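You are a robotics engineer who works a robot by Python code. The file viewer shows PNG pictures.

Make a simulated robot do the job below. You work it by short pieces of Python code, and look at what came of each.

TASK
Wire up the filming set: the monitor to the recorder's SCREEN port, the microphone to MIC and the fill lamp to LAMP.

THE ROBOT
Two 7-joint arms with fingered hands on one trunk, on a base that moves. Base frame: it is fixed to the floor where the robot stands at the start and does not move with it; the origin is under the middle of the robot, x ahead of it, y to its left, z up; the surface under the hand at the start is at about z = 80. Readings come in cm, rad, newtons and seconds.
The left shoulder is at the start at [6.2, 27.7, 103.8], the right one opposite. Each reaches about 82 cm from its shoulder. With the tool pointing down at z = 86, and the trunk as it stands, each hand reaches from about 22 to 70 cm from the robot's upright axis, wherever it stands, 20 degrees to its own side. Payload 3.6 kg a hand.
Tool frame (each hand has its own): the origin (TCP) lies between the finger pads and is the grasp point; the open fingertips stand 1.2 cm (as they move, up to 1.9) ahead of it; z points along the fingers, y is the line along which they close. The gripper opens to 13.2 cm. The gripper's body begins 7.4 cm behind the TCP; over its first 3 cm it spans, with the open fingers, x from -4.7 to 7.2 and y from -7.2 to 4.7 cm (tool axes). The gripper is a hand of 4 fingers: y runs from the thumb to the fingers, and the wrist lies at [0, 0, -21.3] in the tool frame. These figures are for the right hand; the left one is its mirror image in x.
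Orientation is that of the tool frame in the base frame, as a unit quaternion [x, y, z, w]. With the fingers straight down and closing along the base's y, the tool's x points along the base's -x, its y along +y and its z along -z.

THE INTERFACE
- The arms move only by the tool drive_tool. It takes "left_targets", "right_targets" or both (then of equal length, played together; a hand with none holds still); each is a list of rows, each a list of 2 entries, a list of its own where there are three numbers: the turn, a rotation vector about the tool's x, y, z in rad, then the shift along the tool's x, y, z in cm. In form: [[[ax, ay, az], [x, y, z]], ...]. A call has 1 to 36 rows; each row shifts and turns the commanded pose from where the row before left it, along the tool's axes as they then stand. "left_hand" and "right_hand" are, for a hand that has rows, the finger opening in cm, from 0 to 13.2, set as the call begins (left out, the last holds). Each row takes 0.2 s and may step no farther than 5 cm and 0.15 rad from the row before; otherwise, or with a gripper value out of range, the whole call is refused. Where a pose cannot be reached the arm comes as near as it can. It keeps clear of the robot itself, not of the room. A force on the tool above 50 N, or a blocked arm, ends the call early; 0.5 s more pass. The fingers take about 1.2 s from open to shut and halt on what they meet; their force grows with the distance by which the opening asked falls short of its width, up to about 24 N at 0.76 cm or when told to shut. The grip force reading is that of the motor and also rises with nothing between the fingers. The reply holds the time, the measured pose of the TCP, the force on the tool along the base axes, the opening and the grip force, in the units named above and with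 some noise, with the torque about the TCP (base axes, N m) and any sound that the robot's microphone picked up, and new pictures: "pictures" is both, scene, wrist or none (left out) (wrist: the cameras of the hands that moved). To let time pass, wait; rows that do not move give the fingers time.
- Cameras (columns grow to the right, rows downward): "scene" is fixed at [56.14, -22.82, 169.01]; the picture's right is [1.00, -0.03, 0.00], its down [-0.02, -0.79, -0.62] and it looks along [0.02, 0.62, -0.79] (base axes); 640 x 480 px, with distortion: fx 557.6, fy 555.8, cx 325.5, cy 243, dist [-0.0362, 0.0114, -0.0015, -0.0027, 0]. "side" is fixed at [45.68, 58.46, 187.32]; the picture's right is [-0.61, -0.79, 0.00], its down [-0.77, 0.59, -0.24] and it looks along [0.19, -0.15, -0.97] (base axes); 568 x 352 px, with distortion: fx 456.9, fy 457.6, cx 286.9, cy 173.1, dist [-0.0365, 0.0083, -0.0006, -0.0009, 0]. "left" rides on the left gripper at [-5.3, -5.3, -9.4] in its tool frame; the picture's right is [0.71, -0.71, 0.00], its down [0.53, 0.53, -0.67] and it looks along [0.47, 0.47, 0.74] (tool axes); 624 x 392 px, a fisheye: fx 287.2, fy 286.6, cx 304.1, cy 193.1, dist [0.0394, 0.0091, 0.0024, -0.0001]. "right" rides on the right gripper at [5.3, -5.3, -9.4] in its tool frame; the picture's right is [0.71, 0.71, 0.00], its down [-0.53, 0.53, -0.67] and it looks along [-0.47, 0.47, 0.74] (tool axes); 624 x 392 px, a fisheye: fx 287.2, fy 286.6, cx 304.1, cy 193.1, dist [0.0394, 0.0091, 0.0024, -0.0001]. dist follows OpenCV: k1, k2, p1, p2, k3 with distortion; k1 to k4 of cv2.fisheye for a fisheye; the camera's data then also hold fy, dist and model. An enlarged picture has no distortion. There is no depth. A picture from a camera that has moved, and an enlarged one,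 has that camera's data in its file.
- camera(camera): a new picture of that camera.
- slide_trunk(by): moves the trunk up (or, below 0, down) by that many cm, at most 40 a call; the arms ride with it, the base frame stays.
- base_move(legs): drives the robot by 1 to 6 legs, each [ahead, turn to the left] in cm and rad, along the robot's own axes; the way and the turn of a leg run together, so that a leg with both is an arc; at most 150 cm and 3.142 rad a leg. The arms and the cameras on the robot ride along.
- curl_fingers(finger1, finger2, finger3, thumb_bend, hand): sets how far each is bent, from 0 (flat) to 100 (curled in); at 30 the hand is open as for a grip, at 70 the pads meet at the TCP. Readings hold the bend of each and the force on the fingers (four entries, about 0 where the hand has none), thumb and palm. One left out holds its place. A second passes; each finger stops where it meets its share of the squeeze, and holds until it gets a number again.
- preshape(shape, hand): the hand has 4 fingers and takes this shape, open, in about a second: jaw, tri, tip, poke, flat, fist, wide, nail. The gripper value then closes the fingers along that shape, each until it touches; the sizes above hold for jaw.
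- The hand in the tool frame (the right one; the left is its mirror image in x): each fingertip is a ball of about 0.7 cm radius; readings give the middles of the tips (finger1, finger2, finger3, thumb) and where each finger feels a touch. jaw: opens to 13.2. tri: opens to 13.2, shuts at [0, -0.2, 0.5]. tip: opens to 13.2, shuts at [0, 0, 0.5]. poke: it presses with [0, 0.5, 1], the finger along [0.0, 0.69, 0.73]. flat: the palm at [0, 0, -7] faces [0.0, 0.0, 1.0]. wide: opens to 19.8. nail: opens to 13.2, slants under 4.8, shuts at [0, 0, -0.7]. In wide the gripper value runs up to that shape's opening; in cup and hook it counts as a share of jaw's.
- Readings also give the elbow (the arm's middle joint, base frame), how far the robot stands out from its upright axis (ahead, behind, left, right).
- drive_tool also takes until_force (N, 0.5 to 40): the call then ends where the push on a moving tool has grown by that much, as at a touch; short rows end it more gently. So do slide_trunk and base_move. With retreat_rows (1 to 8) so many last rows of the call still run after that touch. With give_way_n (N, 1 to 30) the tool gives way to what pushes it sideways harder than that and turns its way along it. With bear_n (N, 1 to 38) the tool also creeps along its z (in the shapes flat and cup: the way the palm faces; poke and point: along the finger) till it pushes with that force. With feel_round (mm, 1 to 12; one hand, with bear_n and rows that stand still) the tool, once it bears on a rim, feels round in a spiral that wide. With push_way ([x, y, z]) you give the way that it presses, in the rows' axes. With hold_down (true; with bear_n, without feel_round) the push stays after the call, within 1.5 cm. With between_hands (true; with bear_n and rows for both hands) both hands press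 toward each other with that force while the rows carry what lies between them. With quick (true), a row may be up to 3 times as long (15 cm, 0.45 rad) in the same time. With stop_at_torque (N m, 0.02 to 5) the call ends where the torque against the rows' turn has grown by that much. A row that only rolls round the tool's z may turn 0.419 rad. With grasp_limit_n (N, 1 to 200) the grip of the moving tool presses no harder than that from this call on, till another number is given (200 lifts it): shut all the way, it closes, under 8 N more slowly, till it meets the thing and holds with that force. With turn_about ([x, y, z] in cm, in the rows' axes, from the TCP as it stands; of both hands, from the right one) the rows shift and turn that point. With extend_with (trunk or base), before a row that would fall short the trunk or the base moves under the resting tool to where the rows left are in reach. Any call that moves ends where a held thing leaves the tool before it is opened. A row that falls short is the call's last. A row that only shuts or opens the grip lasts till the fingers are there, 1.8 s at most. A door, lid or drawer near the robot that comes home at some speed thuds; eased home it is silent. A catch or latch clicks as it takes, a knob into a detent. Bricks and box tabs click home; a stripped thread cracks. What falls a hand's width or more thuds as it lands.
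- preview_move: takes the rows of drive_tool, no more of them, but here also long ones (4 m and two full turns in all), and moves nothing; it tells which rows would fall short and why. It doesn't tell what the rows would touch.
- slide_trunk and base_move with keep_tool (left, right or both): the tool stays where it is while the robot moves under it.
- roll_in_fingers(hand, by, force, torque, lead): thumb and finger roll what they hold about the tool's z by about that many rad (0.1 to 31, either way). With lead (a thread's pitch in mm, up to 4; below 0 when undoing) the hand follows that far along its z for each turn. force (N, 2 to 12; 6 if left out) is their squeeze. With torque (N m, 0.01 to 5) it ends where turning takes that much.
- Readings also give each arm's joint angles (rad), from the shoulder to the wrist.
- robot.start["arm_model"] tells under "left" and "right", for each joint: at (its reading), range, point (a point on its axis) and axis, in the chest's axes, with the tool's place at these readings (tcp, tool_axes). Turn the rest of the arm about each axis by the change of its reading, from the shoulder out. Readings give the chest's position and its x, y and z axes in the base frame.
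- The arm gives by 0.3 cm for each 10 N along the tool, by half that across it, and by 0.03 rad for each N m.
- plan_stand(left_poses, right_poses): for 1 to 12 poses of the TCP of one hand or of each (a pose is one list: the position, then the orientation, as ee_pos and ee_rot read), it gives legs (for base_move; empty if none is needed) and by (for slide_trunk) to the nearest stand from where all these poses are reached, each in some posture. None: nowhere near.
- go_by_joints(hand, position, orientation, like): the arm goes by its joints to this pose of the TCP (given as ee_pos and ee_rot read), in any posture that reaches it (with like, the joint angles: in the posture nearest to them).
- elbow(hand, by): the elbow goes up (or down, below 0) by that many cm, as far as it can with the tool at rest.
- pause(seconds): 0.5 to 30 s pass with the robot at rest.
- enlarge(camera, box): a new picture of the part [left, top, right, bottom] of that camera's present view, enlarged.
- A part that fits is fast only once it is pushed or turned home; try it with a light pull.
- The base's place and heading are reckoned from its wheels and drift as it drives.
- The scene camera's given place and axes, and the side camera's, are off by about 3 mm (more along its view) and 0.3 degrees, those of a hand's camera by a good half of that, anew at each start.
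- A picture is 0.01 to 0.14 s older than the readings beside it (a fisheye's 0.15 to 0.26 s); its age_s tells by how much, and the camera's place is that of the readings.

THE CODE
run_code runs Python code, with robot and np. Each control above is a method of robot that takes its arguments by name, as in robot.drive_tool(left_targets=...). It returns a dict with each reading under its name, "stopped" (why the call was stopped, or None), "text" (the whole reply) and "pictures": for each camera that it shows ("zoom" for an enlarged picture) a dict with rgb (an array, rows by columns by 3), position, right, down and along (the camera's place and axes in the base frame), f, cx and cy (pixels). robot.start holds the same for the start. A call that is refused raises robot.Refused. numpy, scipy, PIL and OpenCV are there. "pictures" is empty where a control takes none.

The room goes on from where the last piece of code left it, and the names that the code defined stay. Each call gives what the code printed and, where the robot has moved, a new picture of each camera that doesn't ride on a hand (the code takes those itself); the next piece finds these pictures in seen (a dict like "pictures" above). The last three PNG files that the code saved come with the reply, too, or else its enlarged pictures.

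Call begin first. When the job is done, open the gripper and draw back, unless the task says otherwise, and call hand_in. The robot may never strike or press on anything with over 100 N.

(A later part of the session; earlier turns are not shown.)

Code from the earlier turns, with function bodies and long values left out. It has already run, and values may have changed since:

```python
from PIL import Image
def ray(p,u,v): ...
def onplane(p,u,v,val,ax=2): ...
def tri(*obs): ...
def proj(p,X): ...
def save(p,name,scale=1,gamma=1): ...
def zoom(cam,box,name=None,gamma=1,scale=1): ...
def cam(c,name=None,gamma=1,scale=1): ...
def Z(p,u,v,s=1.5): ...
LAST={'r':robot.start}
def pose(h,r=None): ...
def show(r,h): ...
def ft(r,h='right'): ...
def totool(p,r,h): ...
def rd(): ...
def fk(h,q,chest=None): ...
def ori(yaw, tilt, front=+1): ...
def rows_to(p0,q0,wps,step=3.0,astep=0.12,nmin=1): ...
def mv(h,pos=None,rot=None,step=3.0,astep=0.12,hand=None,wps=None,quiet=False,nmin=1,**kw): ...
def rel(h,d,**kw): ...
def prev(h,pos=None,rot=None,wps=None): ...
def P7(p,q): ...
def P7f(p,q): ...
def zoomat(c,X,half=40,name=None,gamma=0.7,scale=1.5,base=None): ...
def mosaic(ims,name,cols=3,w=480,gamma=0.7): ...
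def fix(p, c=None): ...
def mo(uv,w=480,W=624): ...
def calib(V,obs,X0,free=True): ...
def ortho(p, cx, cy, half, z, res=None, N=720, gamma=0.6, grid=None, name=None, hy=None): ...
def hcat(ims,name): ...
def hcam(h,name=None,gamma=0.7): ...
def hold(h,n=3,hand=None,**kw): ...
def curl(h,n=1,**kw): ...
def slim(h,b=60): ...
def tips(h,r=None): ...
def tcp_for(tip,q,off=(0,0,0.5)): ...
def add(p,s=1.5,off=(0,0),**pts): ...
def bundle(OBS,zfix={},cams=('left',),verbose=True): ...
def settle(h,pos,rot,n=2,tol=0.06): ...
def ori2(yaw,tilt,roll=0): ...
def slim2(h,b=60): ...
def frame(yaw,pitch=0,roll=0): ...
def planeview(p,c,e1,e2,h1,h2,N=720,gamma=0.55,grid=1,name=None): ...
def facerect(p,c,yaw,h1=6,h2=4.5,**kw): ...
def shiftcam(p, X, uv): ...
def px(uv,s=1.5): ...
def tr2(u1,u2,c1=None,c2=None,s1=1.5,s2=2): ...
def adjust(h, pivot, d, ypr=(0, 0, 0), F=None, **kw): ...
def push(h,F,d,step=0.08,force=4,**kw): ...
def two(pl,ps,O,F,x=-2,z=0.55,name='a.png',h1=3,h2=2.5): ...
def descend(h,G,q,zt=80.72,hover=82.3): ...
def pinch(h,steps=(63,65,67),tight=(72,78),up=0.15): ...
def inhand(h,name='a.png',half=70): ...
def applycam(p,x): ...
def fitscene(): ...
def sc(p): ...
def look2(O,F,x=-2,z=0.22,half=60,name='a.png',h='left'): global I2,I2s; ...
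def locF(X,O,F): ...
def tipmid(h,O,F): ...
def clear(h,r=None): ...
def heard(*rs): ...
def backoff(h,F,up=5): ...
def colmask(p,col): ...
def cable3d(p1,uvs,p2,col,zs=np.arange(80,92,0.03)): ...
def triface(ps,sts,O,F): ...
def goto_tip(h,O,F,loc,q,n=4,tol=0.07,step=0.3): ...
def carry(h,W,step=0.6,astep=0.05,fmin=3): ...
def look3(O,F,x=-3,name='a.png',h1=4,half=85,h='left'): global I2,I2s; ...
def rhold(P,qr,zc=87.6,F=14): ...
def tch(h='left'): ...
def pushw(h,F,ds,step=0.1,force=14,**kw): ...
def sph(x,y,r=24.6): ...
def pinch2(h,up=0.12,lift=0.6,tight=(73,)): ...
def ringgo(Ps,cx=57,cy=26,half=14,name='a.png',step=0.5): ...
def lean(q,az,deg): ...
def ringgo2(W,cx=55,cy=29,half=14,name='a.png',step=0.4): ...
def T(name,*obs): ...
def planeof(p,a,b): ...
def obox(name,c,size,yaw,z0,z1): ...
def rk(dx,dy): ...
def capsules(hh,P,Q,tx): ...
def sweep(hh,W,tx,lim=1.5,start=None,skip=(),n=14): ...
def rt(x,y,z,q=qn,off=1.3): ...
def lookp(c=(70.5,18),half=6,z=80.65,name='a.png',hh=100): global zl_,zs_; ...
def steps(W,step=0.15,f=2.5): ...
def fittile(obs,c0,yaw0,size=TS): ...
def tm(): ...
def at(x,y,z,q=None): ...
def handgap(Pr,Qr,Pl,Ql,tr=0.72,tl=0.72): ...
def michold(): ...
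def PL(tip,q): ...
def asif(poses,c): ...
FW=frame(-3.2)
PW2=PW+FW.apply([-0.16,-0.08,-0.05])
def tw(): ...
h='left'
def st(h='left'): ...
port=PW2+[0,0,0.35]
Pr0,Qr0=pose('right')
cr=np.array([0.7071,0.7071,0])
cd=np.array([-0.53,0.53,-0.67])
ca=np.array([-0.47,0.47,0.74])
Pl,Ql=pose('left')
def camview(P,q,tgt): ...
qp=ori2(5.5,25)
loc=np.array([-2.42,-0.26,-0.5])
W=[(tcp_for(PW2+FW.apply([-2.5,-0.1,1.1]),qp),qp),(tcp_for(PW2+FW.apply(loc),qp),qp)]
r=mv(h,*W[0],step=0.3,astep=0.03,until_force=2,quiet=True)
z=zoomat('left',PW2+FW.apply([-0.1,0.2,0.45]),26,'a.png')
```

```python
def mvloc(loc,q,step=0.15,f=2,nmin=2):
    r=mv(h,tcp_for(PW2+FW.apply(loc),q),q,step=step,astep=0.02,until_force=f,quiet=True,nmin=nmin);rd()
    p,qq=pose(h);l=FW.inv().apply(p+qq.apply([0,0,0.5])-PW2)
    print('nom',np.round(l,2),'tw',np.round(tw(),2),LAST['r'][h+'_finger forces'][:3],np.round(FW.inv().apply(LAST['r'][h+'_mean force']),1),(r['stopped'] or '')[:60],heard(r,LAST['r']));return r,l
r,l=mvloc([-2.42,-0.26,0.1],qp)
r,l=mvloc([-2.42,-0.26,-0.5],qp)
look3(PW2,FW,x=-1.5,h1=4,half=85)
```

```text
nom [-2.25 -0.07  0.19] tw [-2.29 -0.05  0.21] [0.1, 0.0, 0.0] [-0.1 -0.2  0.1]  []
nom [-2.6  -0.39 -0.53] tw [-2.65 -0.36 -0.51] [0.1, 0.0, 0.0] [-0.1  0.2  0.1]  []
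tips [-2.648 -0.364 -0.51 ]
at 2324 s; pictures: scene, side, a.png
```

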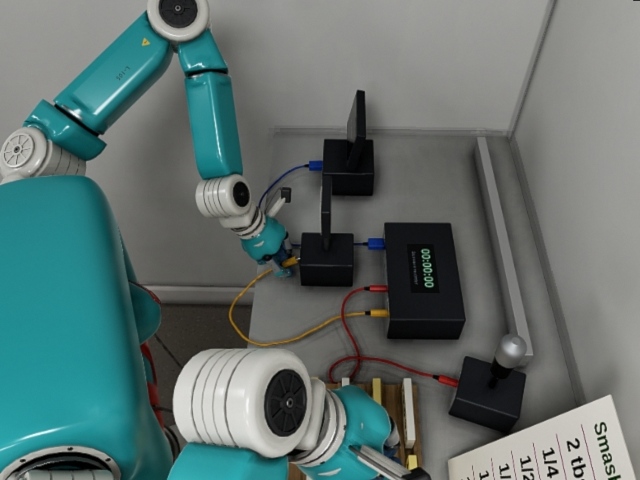

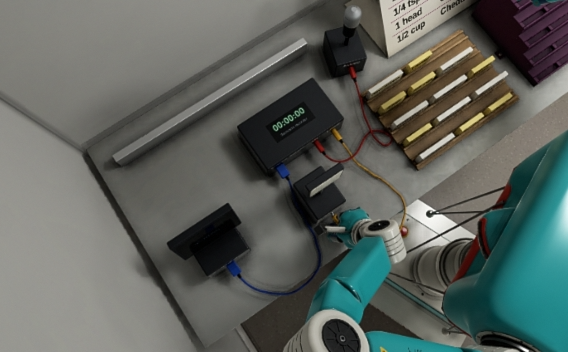

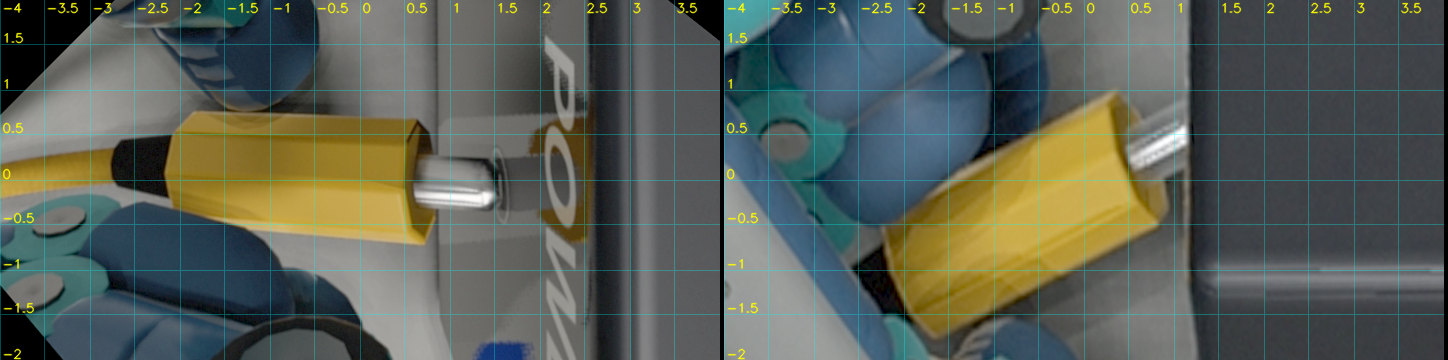

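```python
r,l=mvloc([-2.45,-0.29,-0.55],qp,step=0.05,nmin=3)
print(tips(h)[[0,2]])
```

```text
nom [-2.37 -0.36 -0.53] tw [-2.42 -0.34 -0.51] [0.0, 0.1, 0.0] [-0.1  0.   0. ]  []
[[49.538 42.513 82.977]
 [49.747 39.138 82.903]]
at 2326 s; pictures: scene, side
```

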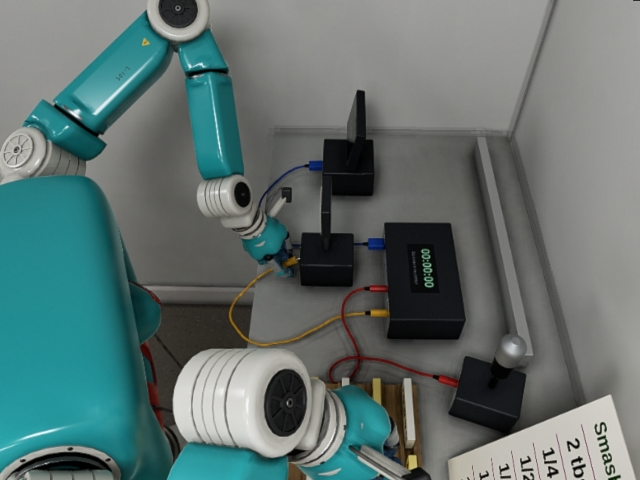

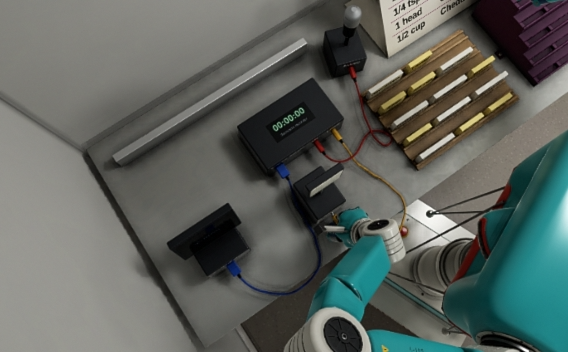

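```python
for b in (65.5,66.3,67,67.5,68):
    r=curl(h,1,finger1=b,finger3=b);print(b,r[h+'_fingertips'][0],r[h+'_fingertips'][2],r[h+'_finger forces'][:3],r[h+'_contact_force'],tch(h))
for i in range(3): st()
look3(PW2,FW,x=-1.5,h1=4,half=85)
```

```text
65.5 [-1.55, -0.02, 0.51] [1.54, -0.04, 0.52] [0.0, 0.0, 0.0] [-0.3, -0.1, 0.0] []
66.3 [-1.32, -0.03, 0.45] [1.26, -0.02, 0.49] [0.1, 0.0, 0.0] [-0.2, -0.2, 0.5] []
67 [-1.2, 0.04, 0.48] [1.2, -0.04, 0.56] [2.0, 0.1, 1.8] [0.2, 0.0, -0.6] ['left_touch: [[-0.54, -0.06, 0.59], -, [0.59, 0.07, 0.51], -]']
67.5 [-1.2, 0.04, 0.48] [1.2, -0.04, 0.56] [1.3, 0.1, 1.2] [0.3, 0.8, -0.8] ['left_touch: [[-0.71, 0.02, 0.52], -, [0.59, -0.01, 0.57], -]']
68 [-1.08, -0.03, 0.71] [1.12, 0.05, 0.59] [3.4, 0.0, 3.3] [0.3, -1.0, 0.0] ['left_touch: [[-0.71, 0.12, 0.72], -, [0.61, 0.06, 0.68], -]']
[49.47 40.78 83.37] [-1.08, -0.03, 0.71] [1.12, 0.05, 0.59] [3.4, 0.0, 3.4] [-0.16, -0.16, -0.28] ['left_touch: [[-0.62, -0.01, 0.68], -, [0.68, 0.0, 0.69], -]']
[49.47 40.78 83.37] [-1.08, -0.03, 0.71] [1.12, 0.05, 0.59] [3.4, 0.1, 3.3] [-0.32, -0.36, -0.32] ['left_touch: [[-0.7, 0.03, 0.67], -, [0.61, 0.05, 0.7], -]']
[49.47 40.78 83.37] [-1.08, -0.03, 0.71] [1.12, 0.05, 0.59] [3.4, 0.0, 3.4] [-0.17, -0.1, -0.01] ['left_touch: [[-0.7, -0.01, 0.67], -, [0.59, -0.03, 0.73], -]']
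tips [-2.325 -0.375 -0.674]
at 2333 s; pictures: scene, side, a.png
```

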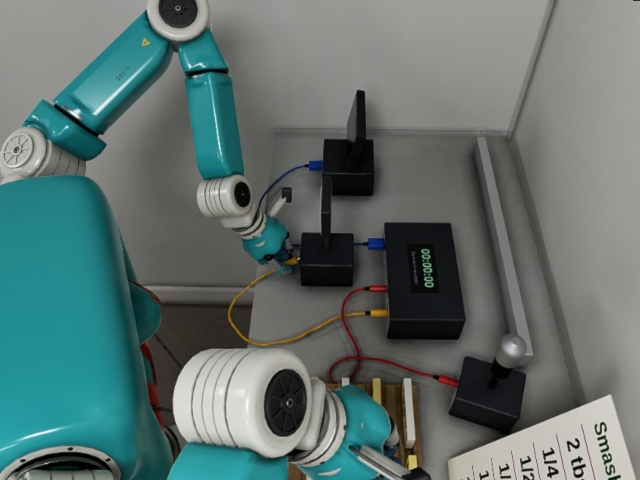

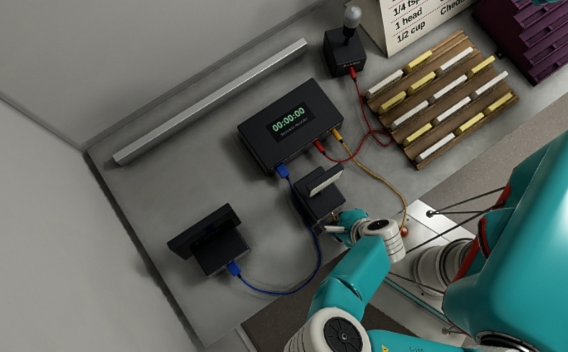

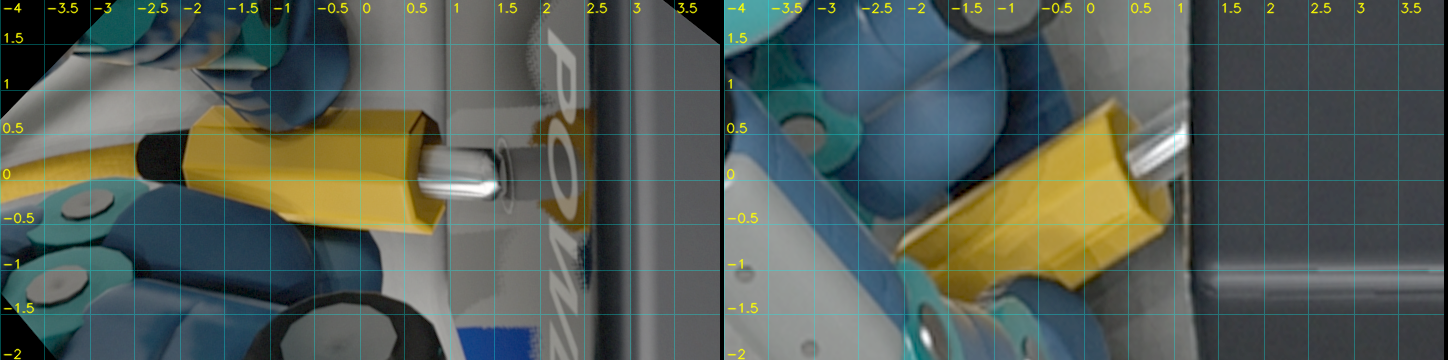

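```python
Tp=np.array([-0.05,0.115,0.66])
def arcloc(pitch,yaw,Lp=2.66):
    a,b=np.radians([pitch,yaw]);return Tp-Lp*np.array([np.cos(a)*np.cos(b),np.cos(a)*np.sin(b),np.sin(a)])
def mvtw(target,q,step=0.1,f=2.5):
    # put the measured mid-tip at target with orientation q
    p,qq=pose(h);off=qq.inv().apply(PW2+FW.apply(tw())-p)
    r=mv(h,PW2+FW.apply(target)-q.apply(off),q,step=step,astep=0.015,until_force=f,quiet=True,nmin=2);r2=rd()
    print('want',np.round(target,2),'tw',np.round(tw(),2),r2[h+'_finger forces'][:3],np.round(FW.inv().apply(r2[h+'_mean force']),1),(r['stopped'] or '')[:70],heard(r,r2),tch(h));return r
r=mvtw(arcloc(25,9.5),ori2(3,25))
r=mvtw(arcloc(19,7),ori2(0.5,25))
look3(PW2,FW,x=-1.5,h1=4,half=85)
```

```text
want [-2.43 -0.28 -0.46] tw [-2.53 -0.15 -0.42] [2.1, 0.0, 2.3] [-0.4 -0.2 -0.3]  [] ['left_touch: [[-0.62, 0.05, 0.48], -, [0.72, -0.02, 0.53], -]']
want [-2.55 -0.19 -0.21] tw [-2.48  0.01 -0.17] [3.0, 0.0, 2.9] [-0.3  0.3  0.4]  [] ['left_touch: [[-0.74, -0.03, 0.57], -, [0.61, 0.02, 0.66], -]']
tips [-2.475  0.007 -0.17 ]
at 2336 s; pictures: scene, side, a.png
```

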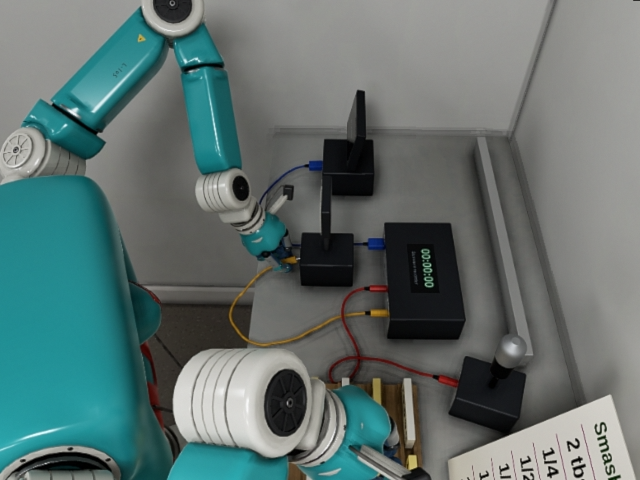

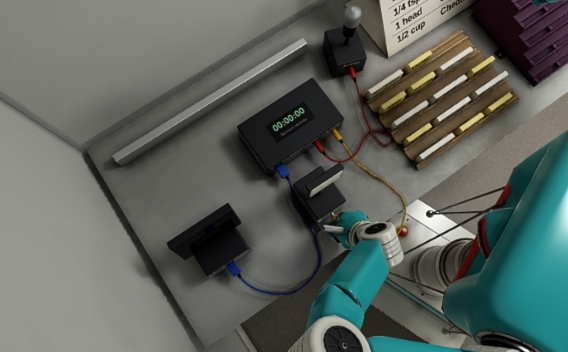

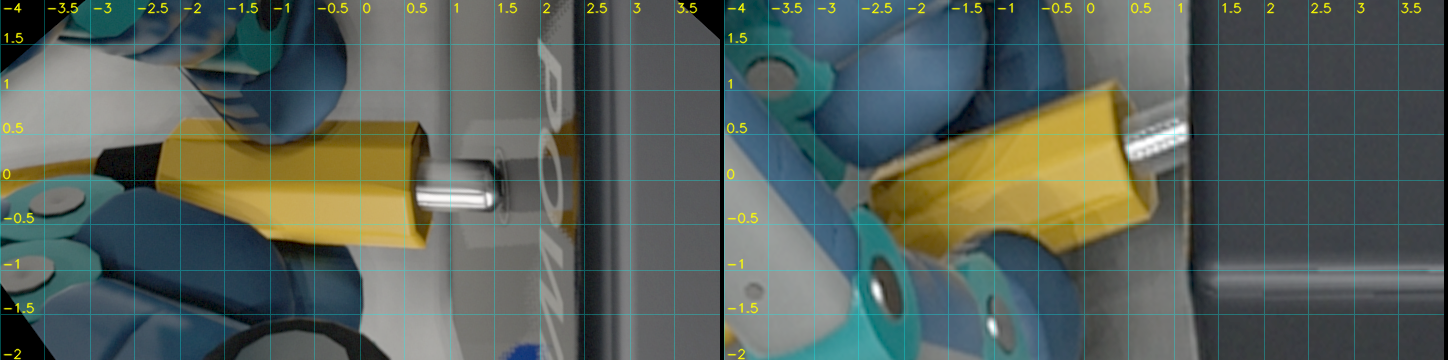

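```python
r=mvtw(arcloc(12,4.5,2.63),ori2(-1.5,22))
r=mvtw(arcloc(6,2.5,2.63),ori2(-3.5,19))
look3(PW2,FW,x=-1.5,h1=4,half=85)
```

```text
want [-2.61 -0.09  0.11] tw [-2.51 -0.13 -0.08] [2.9, 0.0, 2.9] [ 0.1  0.  -0.3]  [] ['left_touch: [[-0.72, 0.05, 0.61], -, [0.57, 0.02, 0.58], -]']
want [-2.66  0.    0.39] tw [-2.67 -0.11  0.59] [2.9, 0.0, 2.9] [-0.1 -0.  -0.3]  [] ['left_touch: [[-0.7, 0.01, 0.54], -, [0.57, 0.05, 0.59], -]']
tips [-2.672 -0.114  0.593]
at 2340 s; pictures: scene, side, a.png
```

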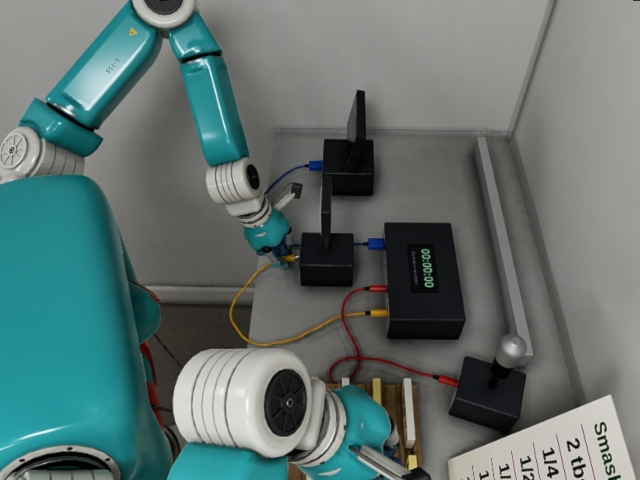

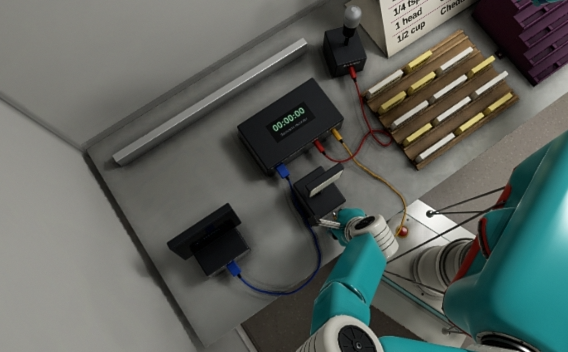

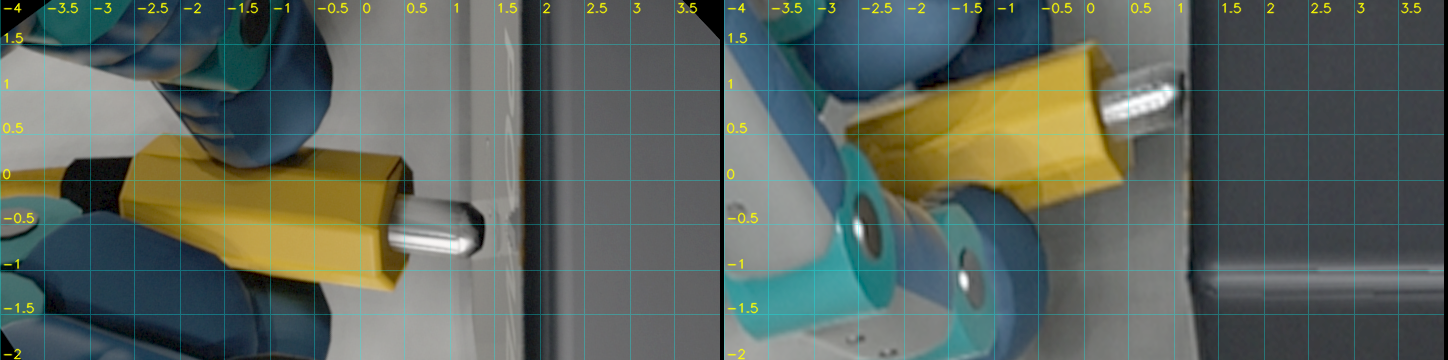

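```python
qf=ori2(-5.5,15)
r=mvtw([-3.0,-0.1,0.6],pose(h)[1])
r=mvtw([-3.05,0.05,0.1],qf)
r=mvtw([-2.9,0.1,0.08],qf,step=0.05)
look3(PW2,FW,x=-1.5,h1=3,half=70);clear(h)
```

```text
want [-3.  -0.1  0.6] tw [-3.06 -0.03  0.53] [3.0, 0.1, 2.9] [ 0.1  0.2 -0.2]  [] ['left_touch: [[-0.73, 0.03, 0.61], -, [0.6, 0.09, 0.69], -]']
want [-3.05  0.05  0.1 ] tw [-3.05 -0.03  0.16] [2.9, 0.0, 2.9] [ 0.3 -0.1 -0.4]  [] ['left_touch: [[-0.63, 0.04, 0.71], -, [0.61, 0.0, 0.62], -]']
want [-2.9   0.1   0.08] tw [-2.82  0.14  0.01] [3.1, 0.1, 3.0] [ 0.2 -0.2  0.2]  [] ['left_touch: [[-0.69, 0.02, 0.6], -, [0.68, 0.04, 0.65], -]']
tips [-2.82   0.136  0.006]
   clear ['hand-lamp head:5.0', 'hand-lamp base:2.9', 'cam-lamp head:2.4', 'cam-lamp base:5.9']
at 2346 s; pictures: scene, side, a.png
```

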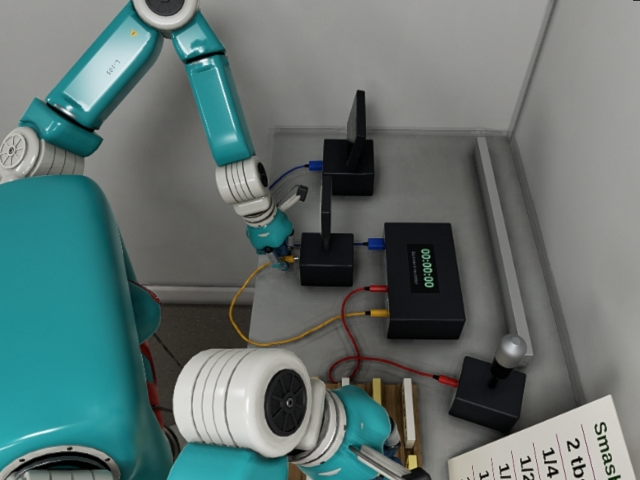

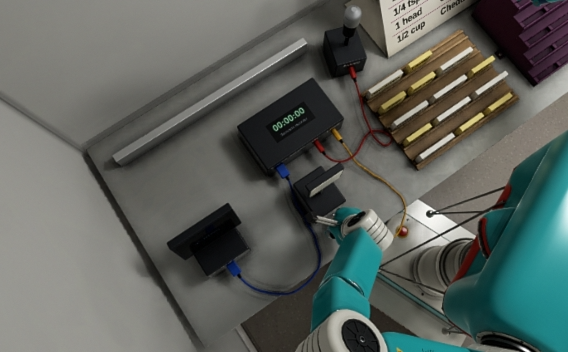

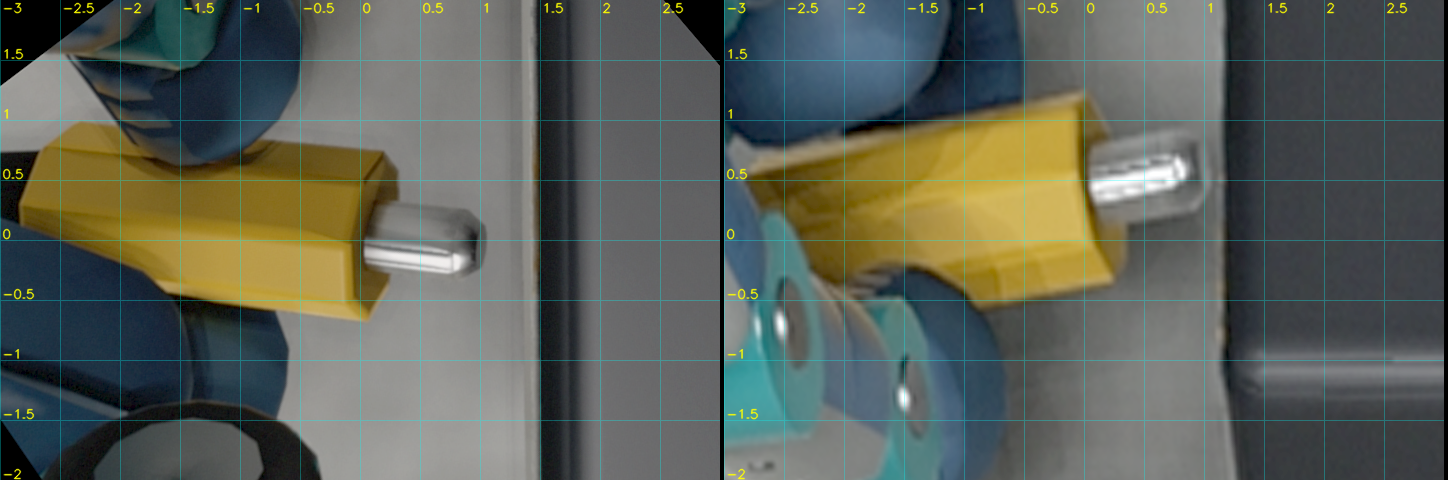

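```python
r=pushw(h,FW,[[0.35,0,0.02],[0.25,0,0]],step=0.05,force=1.8);print(tw());st()
look3(PW2,FW,x=-1.5,h1=3,half=70)
```

```text
t=2348.8 left pos [49.5  41.41 84.01] z [ 0.257 -0.021 -0.966] y [-0.961  0.097 -0.258] F [-1.6, 0.7, -0.8] w 3.71 g 3.4 elb [33.82, 58.7, 125.76] stop stopped in row 13 (left hand): the force on the tool changed by as much as was asked; the commanded pose now lies on the row's line, as far along as the tool got
moved [0.383 0.132 0.   ] Fstop [-1.637  0.61  -0.8  ] F [-1.62  0.31 -0.89] fing [3.2, 0.1, 2.9] stopped in row 13 (left hand): the force on the tool changed by as much as  [] ['left_touch: [[-0.7, 0.04, 0.68], -, [0.55, -0.06, 0.63], -]']
[-2.436  0.267  0.007]
[49.46 41.43 84.04] [-1.21, -0.06, 0.58] [1.15, -0.02, 0.65] [2.9, 0.0, 2.9] [-1.12, 0.23, -0.75] ['left_touch: [[-0.7, 0.0, 0.6], -, [0.6, -0.01, 0.6], -]']
tips [-2.437  0.278  0.006]
at 2350 s; pictures: scene, side, a.png
```

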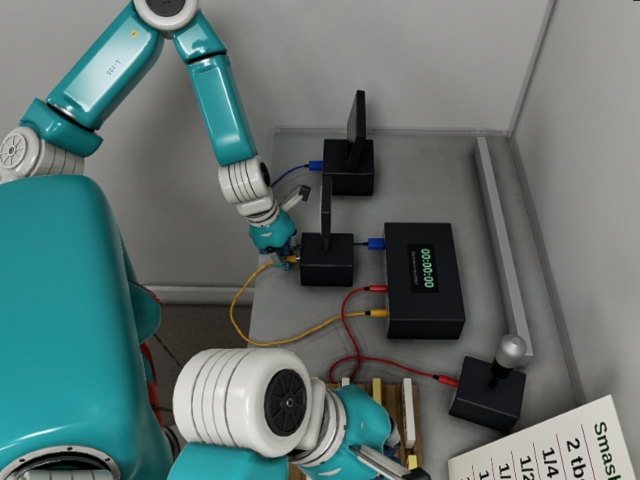

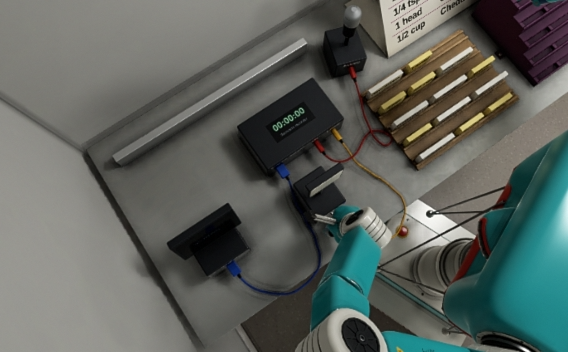

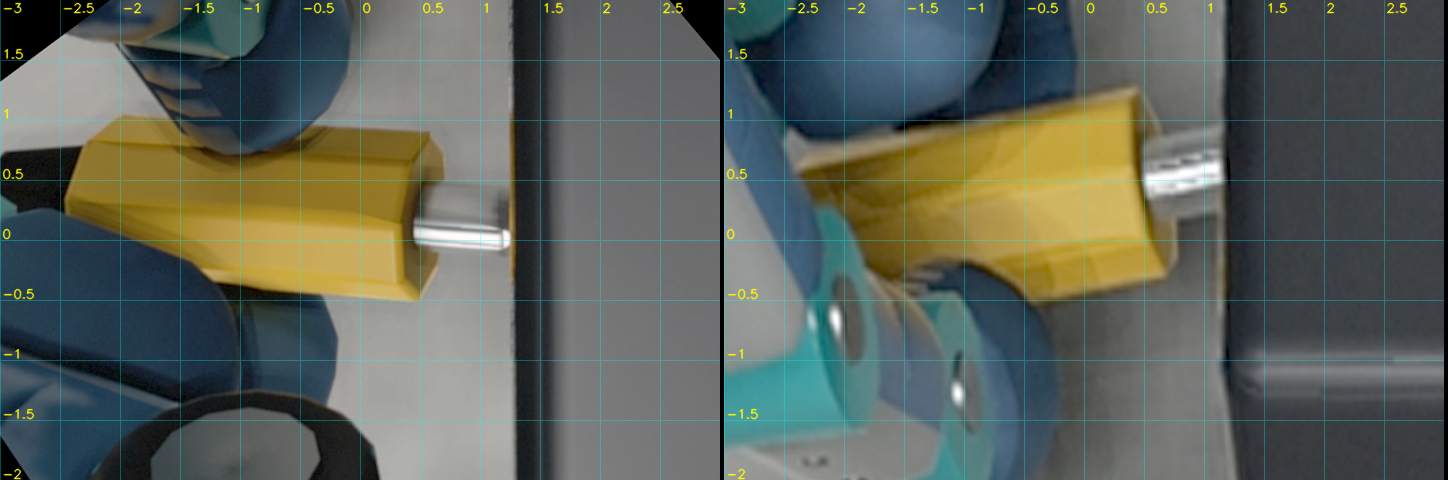

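```python
r=pushw(h,FW,[[-0.25,-0.05,0.0]],step=0.06,force=3);print(tw())
print({k:v for k,v in LAST['r'].items() if 'chest' in k or 'stands' in k or 'right_joint' in k or 'reach' in k})
```

```text
moved [-0.189 -0.201  0.01 ] Fstop [-0.028  0.499 -0.8  ] F [ 0.134  0.118 -0.19 ] fing [2.9, 0.0, 2.9]  [] ['left_touch: [[-0.66, -0.01, 0.6], -, [0.66, -0.01, 0.63], -]']
[-2.626  0.077  0.016]
{'right_joint angles': [2.634, 1.726, -1.772, 2.251, -1.264, 1.6, 1.155], 'stands out': [46.5, 26.0, 44.5, 61.6], 'chest position': [18.61, 14.19, 107.23], 'chest axes': [[0.9414, 0.3313, -0.0637], [-0.332, 0.9433, 0.0], [0.0601, 0.0211, 0.998]]}
at 2352 s; pictures: scene, side
```

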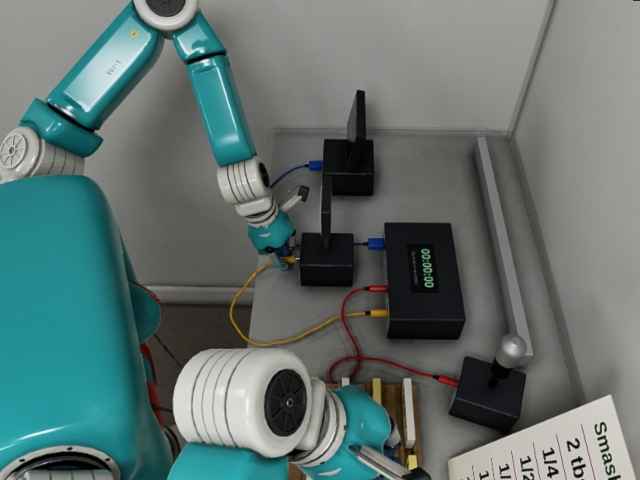

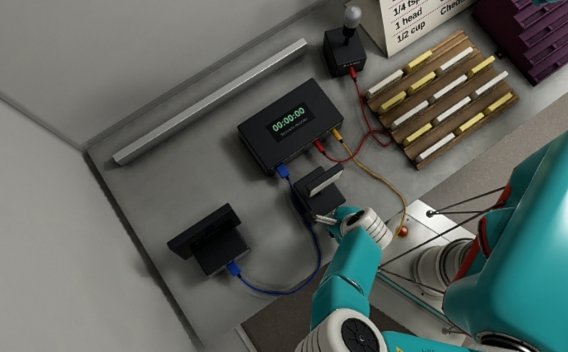

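```python
Pl,Ql=pose('left');port=PW2+FW.apply([0,0.25,0.5])
rs=np.array([32.4,-10.7,107]);rng=np.random.default_rng(0)
def segd(A,B,a,b):
    t=np.linspace(0,1,25)[:,None];s=np.linspace(0,1,5)[:,None]
    return np.linalg.norm((A+t*(B-A))[:,None]-(a+s*(b-a))[None],axis=2).min()
capL=capsules('left',Pl,Ql,1.2)
res=[]
for it in range(40000):
    yaw=rng.uniform(-120,30);tilt=rng.uniform(-50,50);roll=rng.uniform(-60,60);q=ori2(yaw,tilt,roll)
    P=np.array([rng.uniform(42,54),rng.uniform(20,34),rng.uniform(85,94)])
    (u,v,dep,fx,L),C=camview(P,q,port)
    if not(40<u<590 and 30<v<300 and fx>0.22 and dep<30 and C[2]>86): continue
    wr=P+q.apply([0,0,-21.3])
    if np.linalg.norm(wr-rs)<27.5 or wr[0]<44 or wr[2]<96 or C[0]<41: continue
    cap=capsules('right',P,q,0.72)
    occ=min(segd(C+(port-C)/L*2.5,port,a,b)-r_ for n,a,b,r_ in cap if not n.startswith('cam'))
    if occ<1.2: continue
    g=handgap(P,q,Pl,Ql,0.72,1.2)[0]
    if g<3: continue
    ang=np.degrees((q*Qr0.inv()).magnitude())
    res.append((ang,yaw,tilt,roll,*P,u,v,dep,fx,L,occ,g,*wr))
print(len(res))
res.sort(key=lambda t:t[0]+1.5*t[9]-100*min(t[10],0.35))
np.set_printoptions(linewidth=200)
for t in res[:15]: print(np.round(t,1))
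```

```text
59
[ 85.  -47.9 -43.6  21.8  42.3  32.   88.9 142.5 150.1  14.9   0.3  23.1   1.9   4.1  47.9  17.2 103.3]
[ 96.4 -67.  -49.3  23.9  46.   31.6  90.1 223.6 112.4  14.6   0.3  23.5   1.6   3.7  47.1  14.6 102.8]
[ 95.2 -61.5 -47.9  17.6  44.5  31.8  91.7 188.4 119.   20.2   0.3  24.3   1.8   3.6  48.2  15.9 105.3]
[ 97.2 -75.6 -40.3  22.6  47.5  29.   91.  288.  118.1  18.7   0.3  26.4   1.2   6.6  44.9  14.1 106. ]
[102.7 -65.3 -48.7   5.8  42.2  31.7  91.9 171.9 161.1  22.    0.4  25.8   1.2   4.4  47.7  16.5 105.9]
[ 91.9 -70.9 -35.9  24.4  47.5  30.9  92.  277.9 107.3  23.2   0.3  25.2   1.8   4.7  44.8  16.8 107.7]
[ 95.4 -74.6 -37.6  22.7  49.1  31.4  90.9 298.3 111.4  21.7   0.2  23.9   1.2   4.2  46.3  17.2 106.5]
[ 122.3 -104.2  -49.8   15.5   52.3   30.5   87.8  384.4   96.8   11.8    0.3   21.6    1.4    5.5   44.8   15.6  101.1]
[114.2 -95.  -46.4  17.3  50.7  30.8  89.6 345.3  98.8  16.8   0.3  22.9   1.3   5.   45.   15.8 103.6]
[ 93.7 -70.1 -36.9  18.7  47.1  32.3  93.3 255.9  98.9  28.2   0.3  24.8   1.9   3.2  46.4  18.4 109.4]
[105.  -88.4 -46.2  27.9  51.   30.3  92.4 342.6  65.6  20.2   0.2  24.1   2.4   6.   44.5  14.8 105.4]
[109.8 -93.4 -44.2  22.7  52.3  32.7  90.8 355.6  74.6  21.3   0.3  21.1   2.1   3.6  45.5  18.3 104.9]
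[ 131.5 -117.2  -37.4   10.    52.7   25.5   85.9  471.8  126.2   12.5    0.3   24.3    1.8    9.9   44.2   15.4  102.6]
[ 117.7 -105.2  -41.1   21.2   53.4   29.5   90.9  413.8   75.    21.6    0.3   22.9    2.1    6.6   44.1   17.5  105.9]
[ 128.  -119.    -7.3   12.8   51.    22.1   85.6  539.4  227.3   20.5    0.4   25.4    1.6    8.2   45.6   22.   106.2]
at 2352 s; pictures: none, as the robot has not moved
```

```python
for P,ypr in [((42.5,31,89.5),(-50,-44,22)),((46,30.5,90),(-67,-48,24)),((45,30,90),(-55,-45,25))]:
    P=np.array(P,float);q=ori2(*ypr);print(P,ypr,camview(P,q,port),handgap(P,q,Pl,Ql,0.72,1.2),q.apply([0,0,1]))
    Wr=[(np.array([57,10,106.]),ori2(-10,5,15)),(np.array([51,22,99.]),ori2(-40,-25,22)),(P,q)]
    sweep('right',Wr,0.72,lim=3);prev('right',wps=Wr)
```

```text
[42.5 31.  89.5] (-50, -44, 22) (array([153.97, 144.01,  15.36,   0.26,  24.24]), array([44.5  , 19.177, 90.37 ])) (np.float64(4.9), 'tipL', 'body') [-0.24   0.705 -0.667]
sweep []
every row is in reach
right fingertips at the last pose, as now bent (base frame): [[41.9, 30.9, 88.8], [43.4, 29.3, 90.5], [42.7, 31.4, 89.4], [41.9, 29.2, 93.5]]
[46.  30.5 90. ] (-67, -48, 24) (array([231.59, 117.1 ,  14.2 ,   0.24,  24.64]), array([44.778, 18.54 , 89.992])) (np.float64(4.8), 'tipL', 'proxR') [-0.04   0.79  -0.611]
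sweep []
every row is in reach
right fingertips at the last pose, as now bent (base frame): [[45.4, 30.6, 89.3], [46.4, 28.6, 90.9], [46.3, 30.8, 89.9], [44.9, 28.7, 93.9]]
[45. 30. 90.] (-55, -45, 25) (array([198.13, 124.45,  15.  ,   0.19,  24.88]), array([46.024, 18.027, 90.388])) (np.float64(5.38), 'tipL', 'proxR') [-0.161  0.751 -0.641]
sweep []
every row is in reach
right fingertips at the last pose, as now bent (base frame): [[44.4, 30.0, 89.2], [45.7, 28.2, 91.0], [45.2, 30.3, 89.9], [44.1, 28.1, 93.9]]
at 2352 s; pictures: scene, side
```

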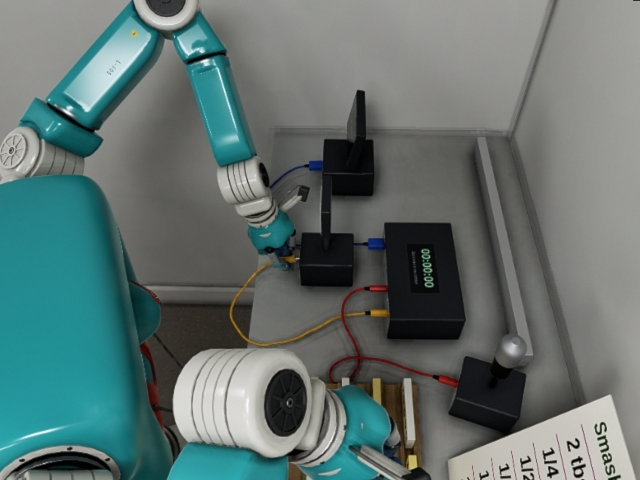

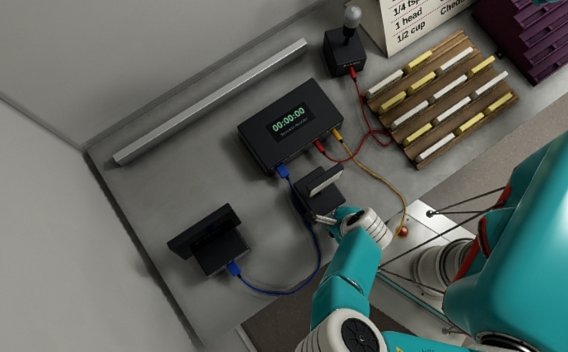

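```python
r=pushw(h,FW,[[-0.4,0,0.0]],step=0.1,force=3);print(tw())
Pv=np.array([42.7,31,89.5]);qv=ori2(-50,-44,22)
Wr=[(np.array([57,10,106.]),ori2(-10,5,15)),(np.array([51,22,99.]),ori2(-40,-25,22)),(Pv,qv)]
for i,w in enumerate(Wr[:2]):
    r=mv('right',*w,step=1.5,astep=0.06,until_force=6)
    if r['stopped']: break
    st();print(tw())
```

```text
moved [-0.647 -0.066 -0.08 ] Fstop [-0.688 -0.239  0.2  ] F [ 0.184 -0.06  -0.17 ] fing [2.8, 0.0, 2.9]  [] ['left_touch: [[-0.72, 0.04, 0.64], -, [0.61, 0.06, 0.6], -]']
[-3.273  0.011 -0.064]
t=2361.8 right pos [ 57.03   9.99 105.97] z [ 0.13   0.24  -0.962] y [-0.977  0.194 -0.084] F [0.3, 0.2, 0.1] w 3.61 g 0.1 elb [51.07, -23.99, 130.02] stop None
[48.62 41.22 83.97] [-1.21, -0.06, 0.58] [1.15, -0.02, 0.65] [3.0, 0.0, 2.9] [0.07, 0.04, -0.4] ['left_touch: [[-0.68, 0.04, 0.57], -, [0.59, -0.03, 0.64], -]']
[-3.264  0.021 -0.064]
t=2368.9 right pos [51.06 22.03 99.07] z [-0.109  0.534 -0.839] y [-0.795  0.46   0.396] F [-0.8, -0.2, 0.1] w 3.59 g 0.0 elb [55.75, -15.61, 129.0] stop None
[48.63 41.22 83.97] [-1.21, -0.06, 0.58] [1.15, -0.02, 0.65] [2.9, 0.0, 2.9] [0.16, 0.03, 0.01] ['left_touch: [[-0.69, 0.05, 0.57], -, [0.6, 0.03, 0.65], -]']
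[-3.254  0.022 -0.064]
at 2369 s; pictures: scene, side
```

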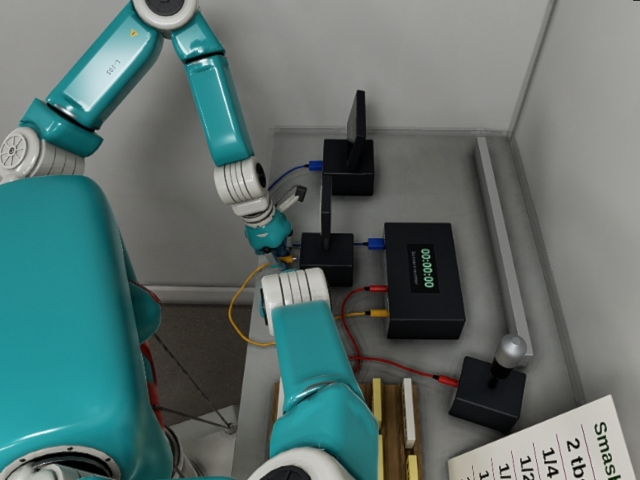

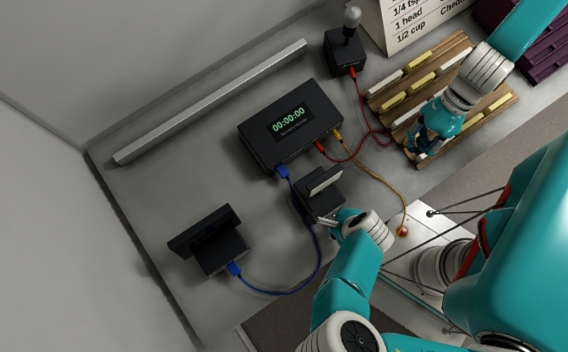

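```python
r=mv('right',Pv,qv,step=0.8,astep=0.05,until_force=4)
st();print(tw())
z=zoomat('right',PW2+FW.apply([-1,0.2,0.3]),40,'a.png')
print(locF(z['position'],PW2,FW))
```

```text
t=2376.9 right pos [42.92 30.93 89.53] z [-0.239  0.701 -0.672] y [-0.666  0.385  0.639] F [-0.1, 0.6, -0.8] w 3.58 g 0.1 elb [52.09, 2.64, 129.54] stop None
[48.63 41.22 83.97] [-1.21, -0.06, 0.58] [1.15, -0.02, 0.65] [2.8, 0.2, 2.9] [-0.19, 0.32, 0.13] ['left_touch: [[-0.7, 0.06, 0.58], -, [0.63, -0.01, 0.63], -]']
[-3.254  0.022 -0.064]
[ -5.937 -22.215   6.85 ]
at 2377 s; pictures: scene, side, a.png
```

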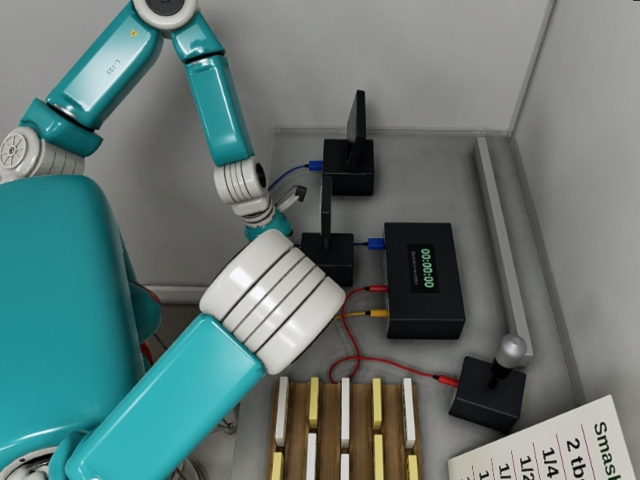

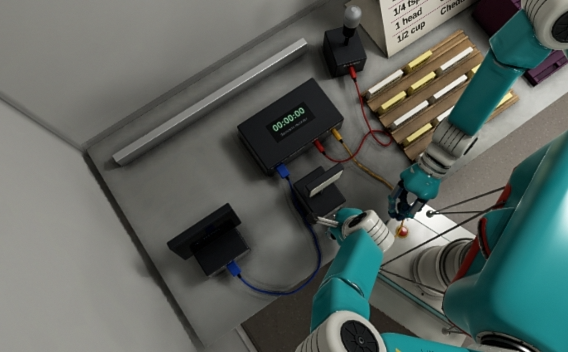

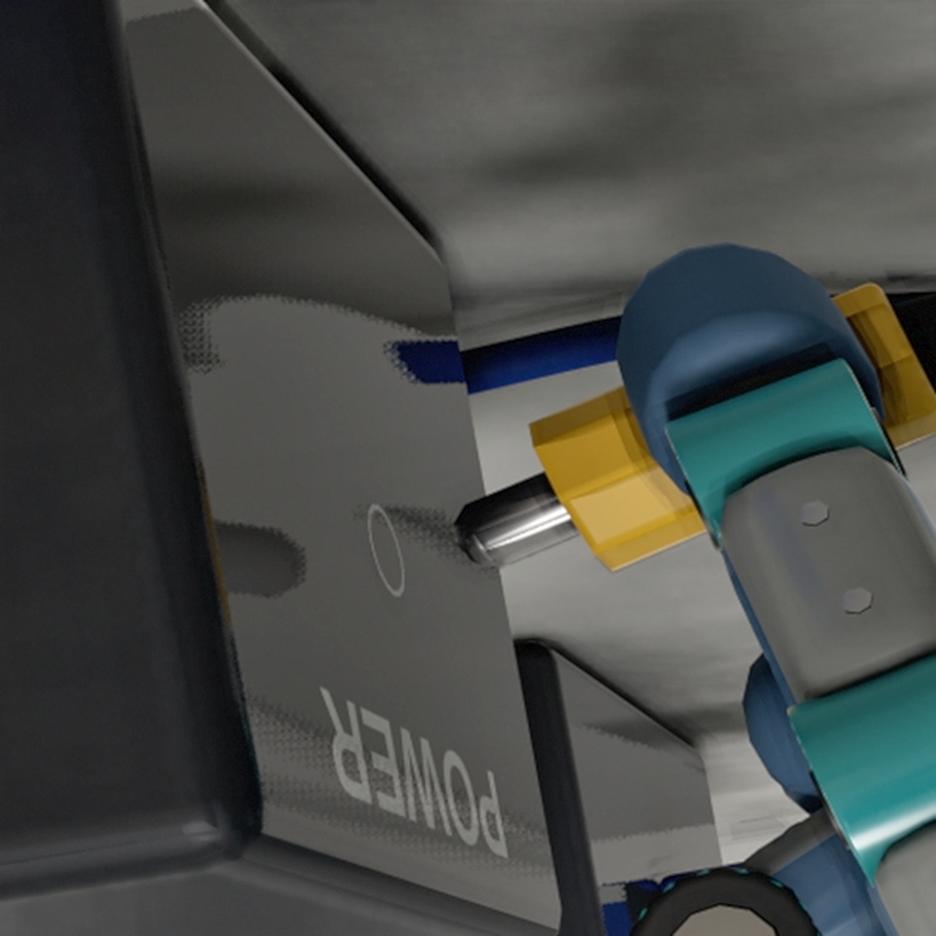

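```python
ex,ey,ez=FW.apply(np.eye(3))
def look4(x=-1.2,y=0.25,z=0.5,name='a.png',h1=2.5,h2=1.6):
    c=PW2+FW.apply([x,y,z])
    A=zoomat('right',c,38);B=zoomat('left',c,70)
    a=planeview(A,c,ex,ez,h1,h2,grid=0.5);b=planeview(B,c,ex,ey,h1,h2,grid=0.5)
    Image.fromarray(np.hstack([a,np.zeros((a.shape[0],4,3),np.uint8),b])).save(name);print('tips',np.round(tw(),2))
look4()
```

```text
tips [-3.25  0.02 -0.06]
at 2377 s; pictures: a.png
```

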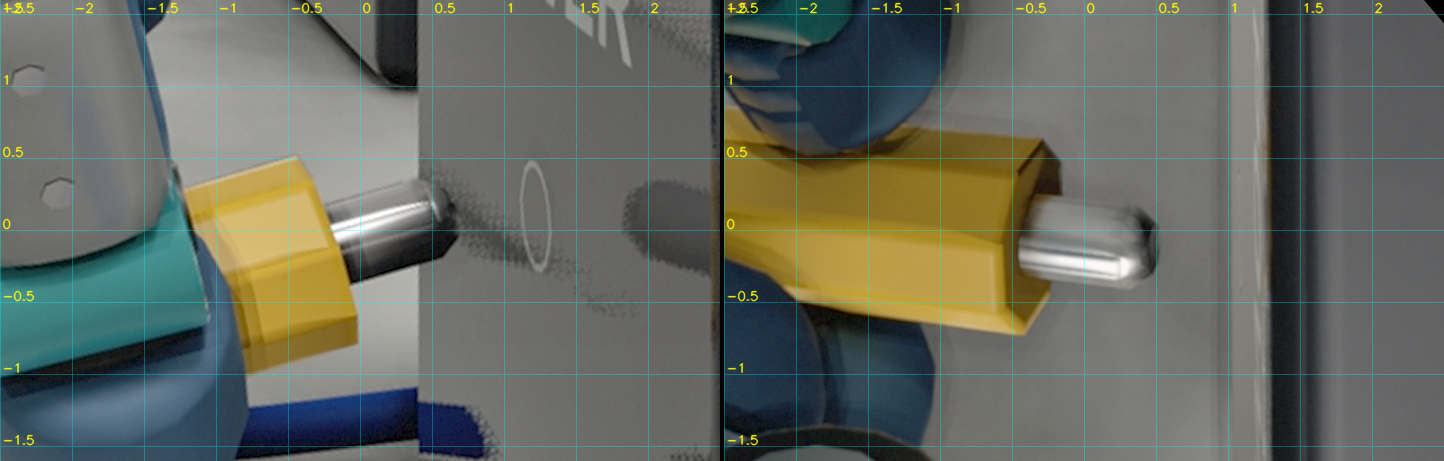

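```python
r=pushw(h,FW,[[0.4,0.06,0.0]],step=0.06,force=1.8);print(tw());look4()
```

```text
moved [ 0.461  0.176 -0.12 ] Fstop [-0.383 -0.322 -0.5  ] F [-0.473 -0.137  0.2  ] fing [2.9, 0.1, 2.9]  [] ['left_touch: [[-0.75, -0.05, 0.59], -, [0.61, -0.01, 0.55], -]']
[-2.792  0.197 -0.183]
tips [-2.79  0.2  -0.18]
at 2380 s; pictures: scene, side, a.png
```

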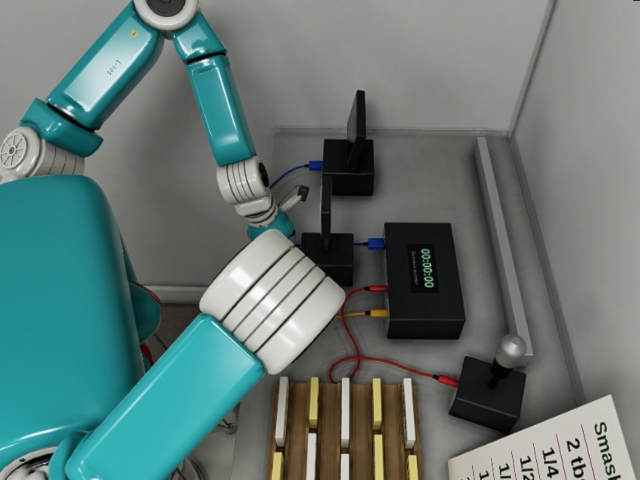

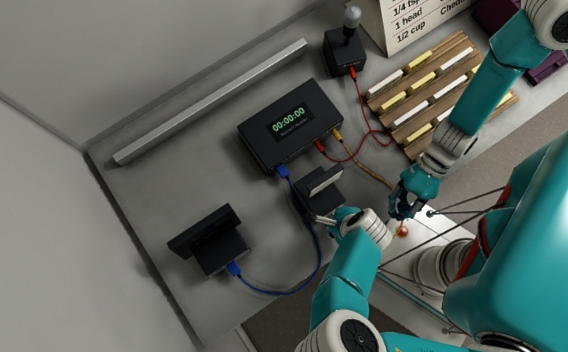

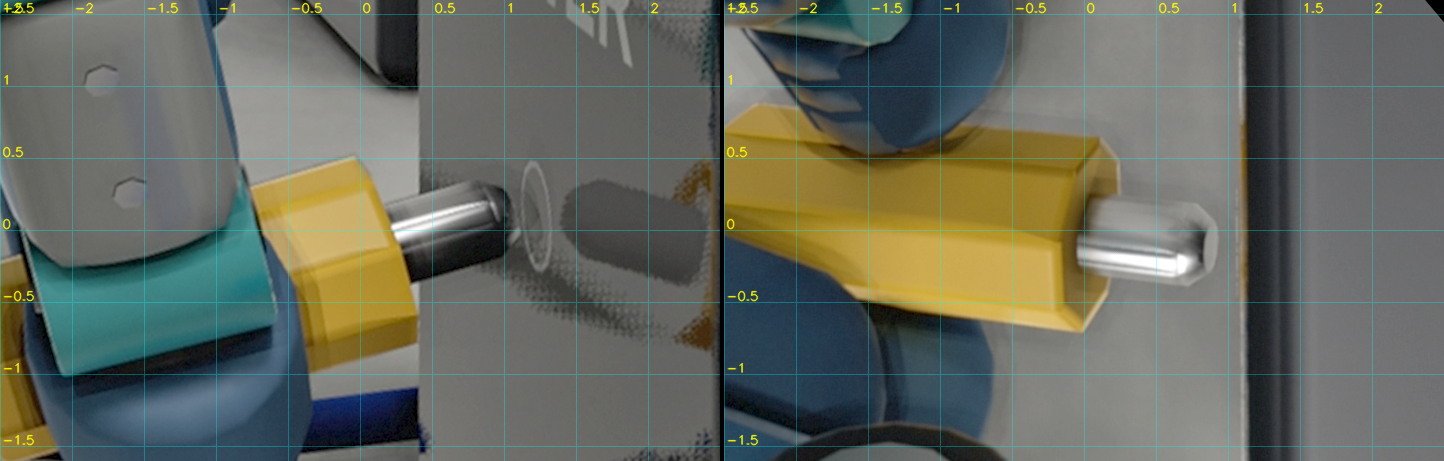

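```python
r=pushw(h,FW,[[0.15,0.06,0.0],[0.25,0,0]],step=0.05,force=1.8);print(tw());look4()
```

```text
moved [0.419 0.033 0.33 ] Fstop [-1.753  0.904 -1.4  ] F [-1.785  0.211 -0.48 ] fing [2.7, 0.0, 3.0]  [] ['left_touch: [[-0.67, 0.0, 0.58], -, [0.58, -0.01, 0.59], -]']
[-2.374  0.231  0.147]
tips [-2.37  0.23  0.15]
at 2382 s; pictures: scene, side, a.png
```

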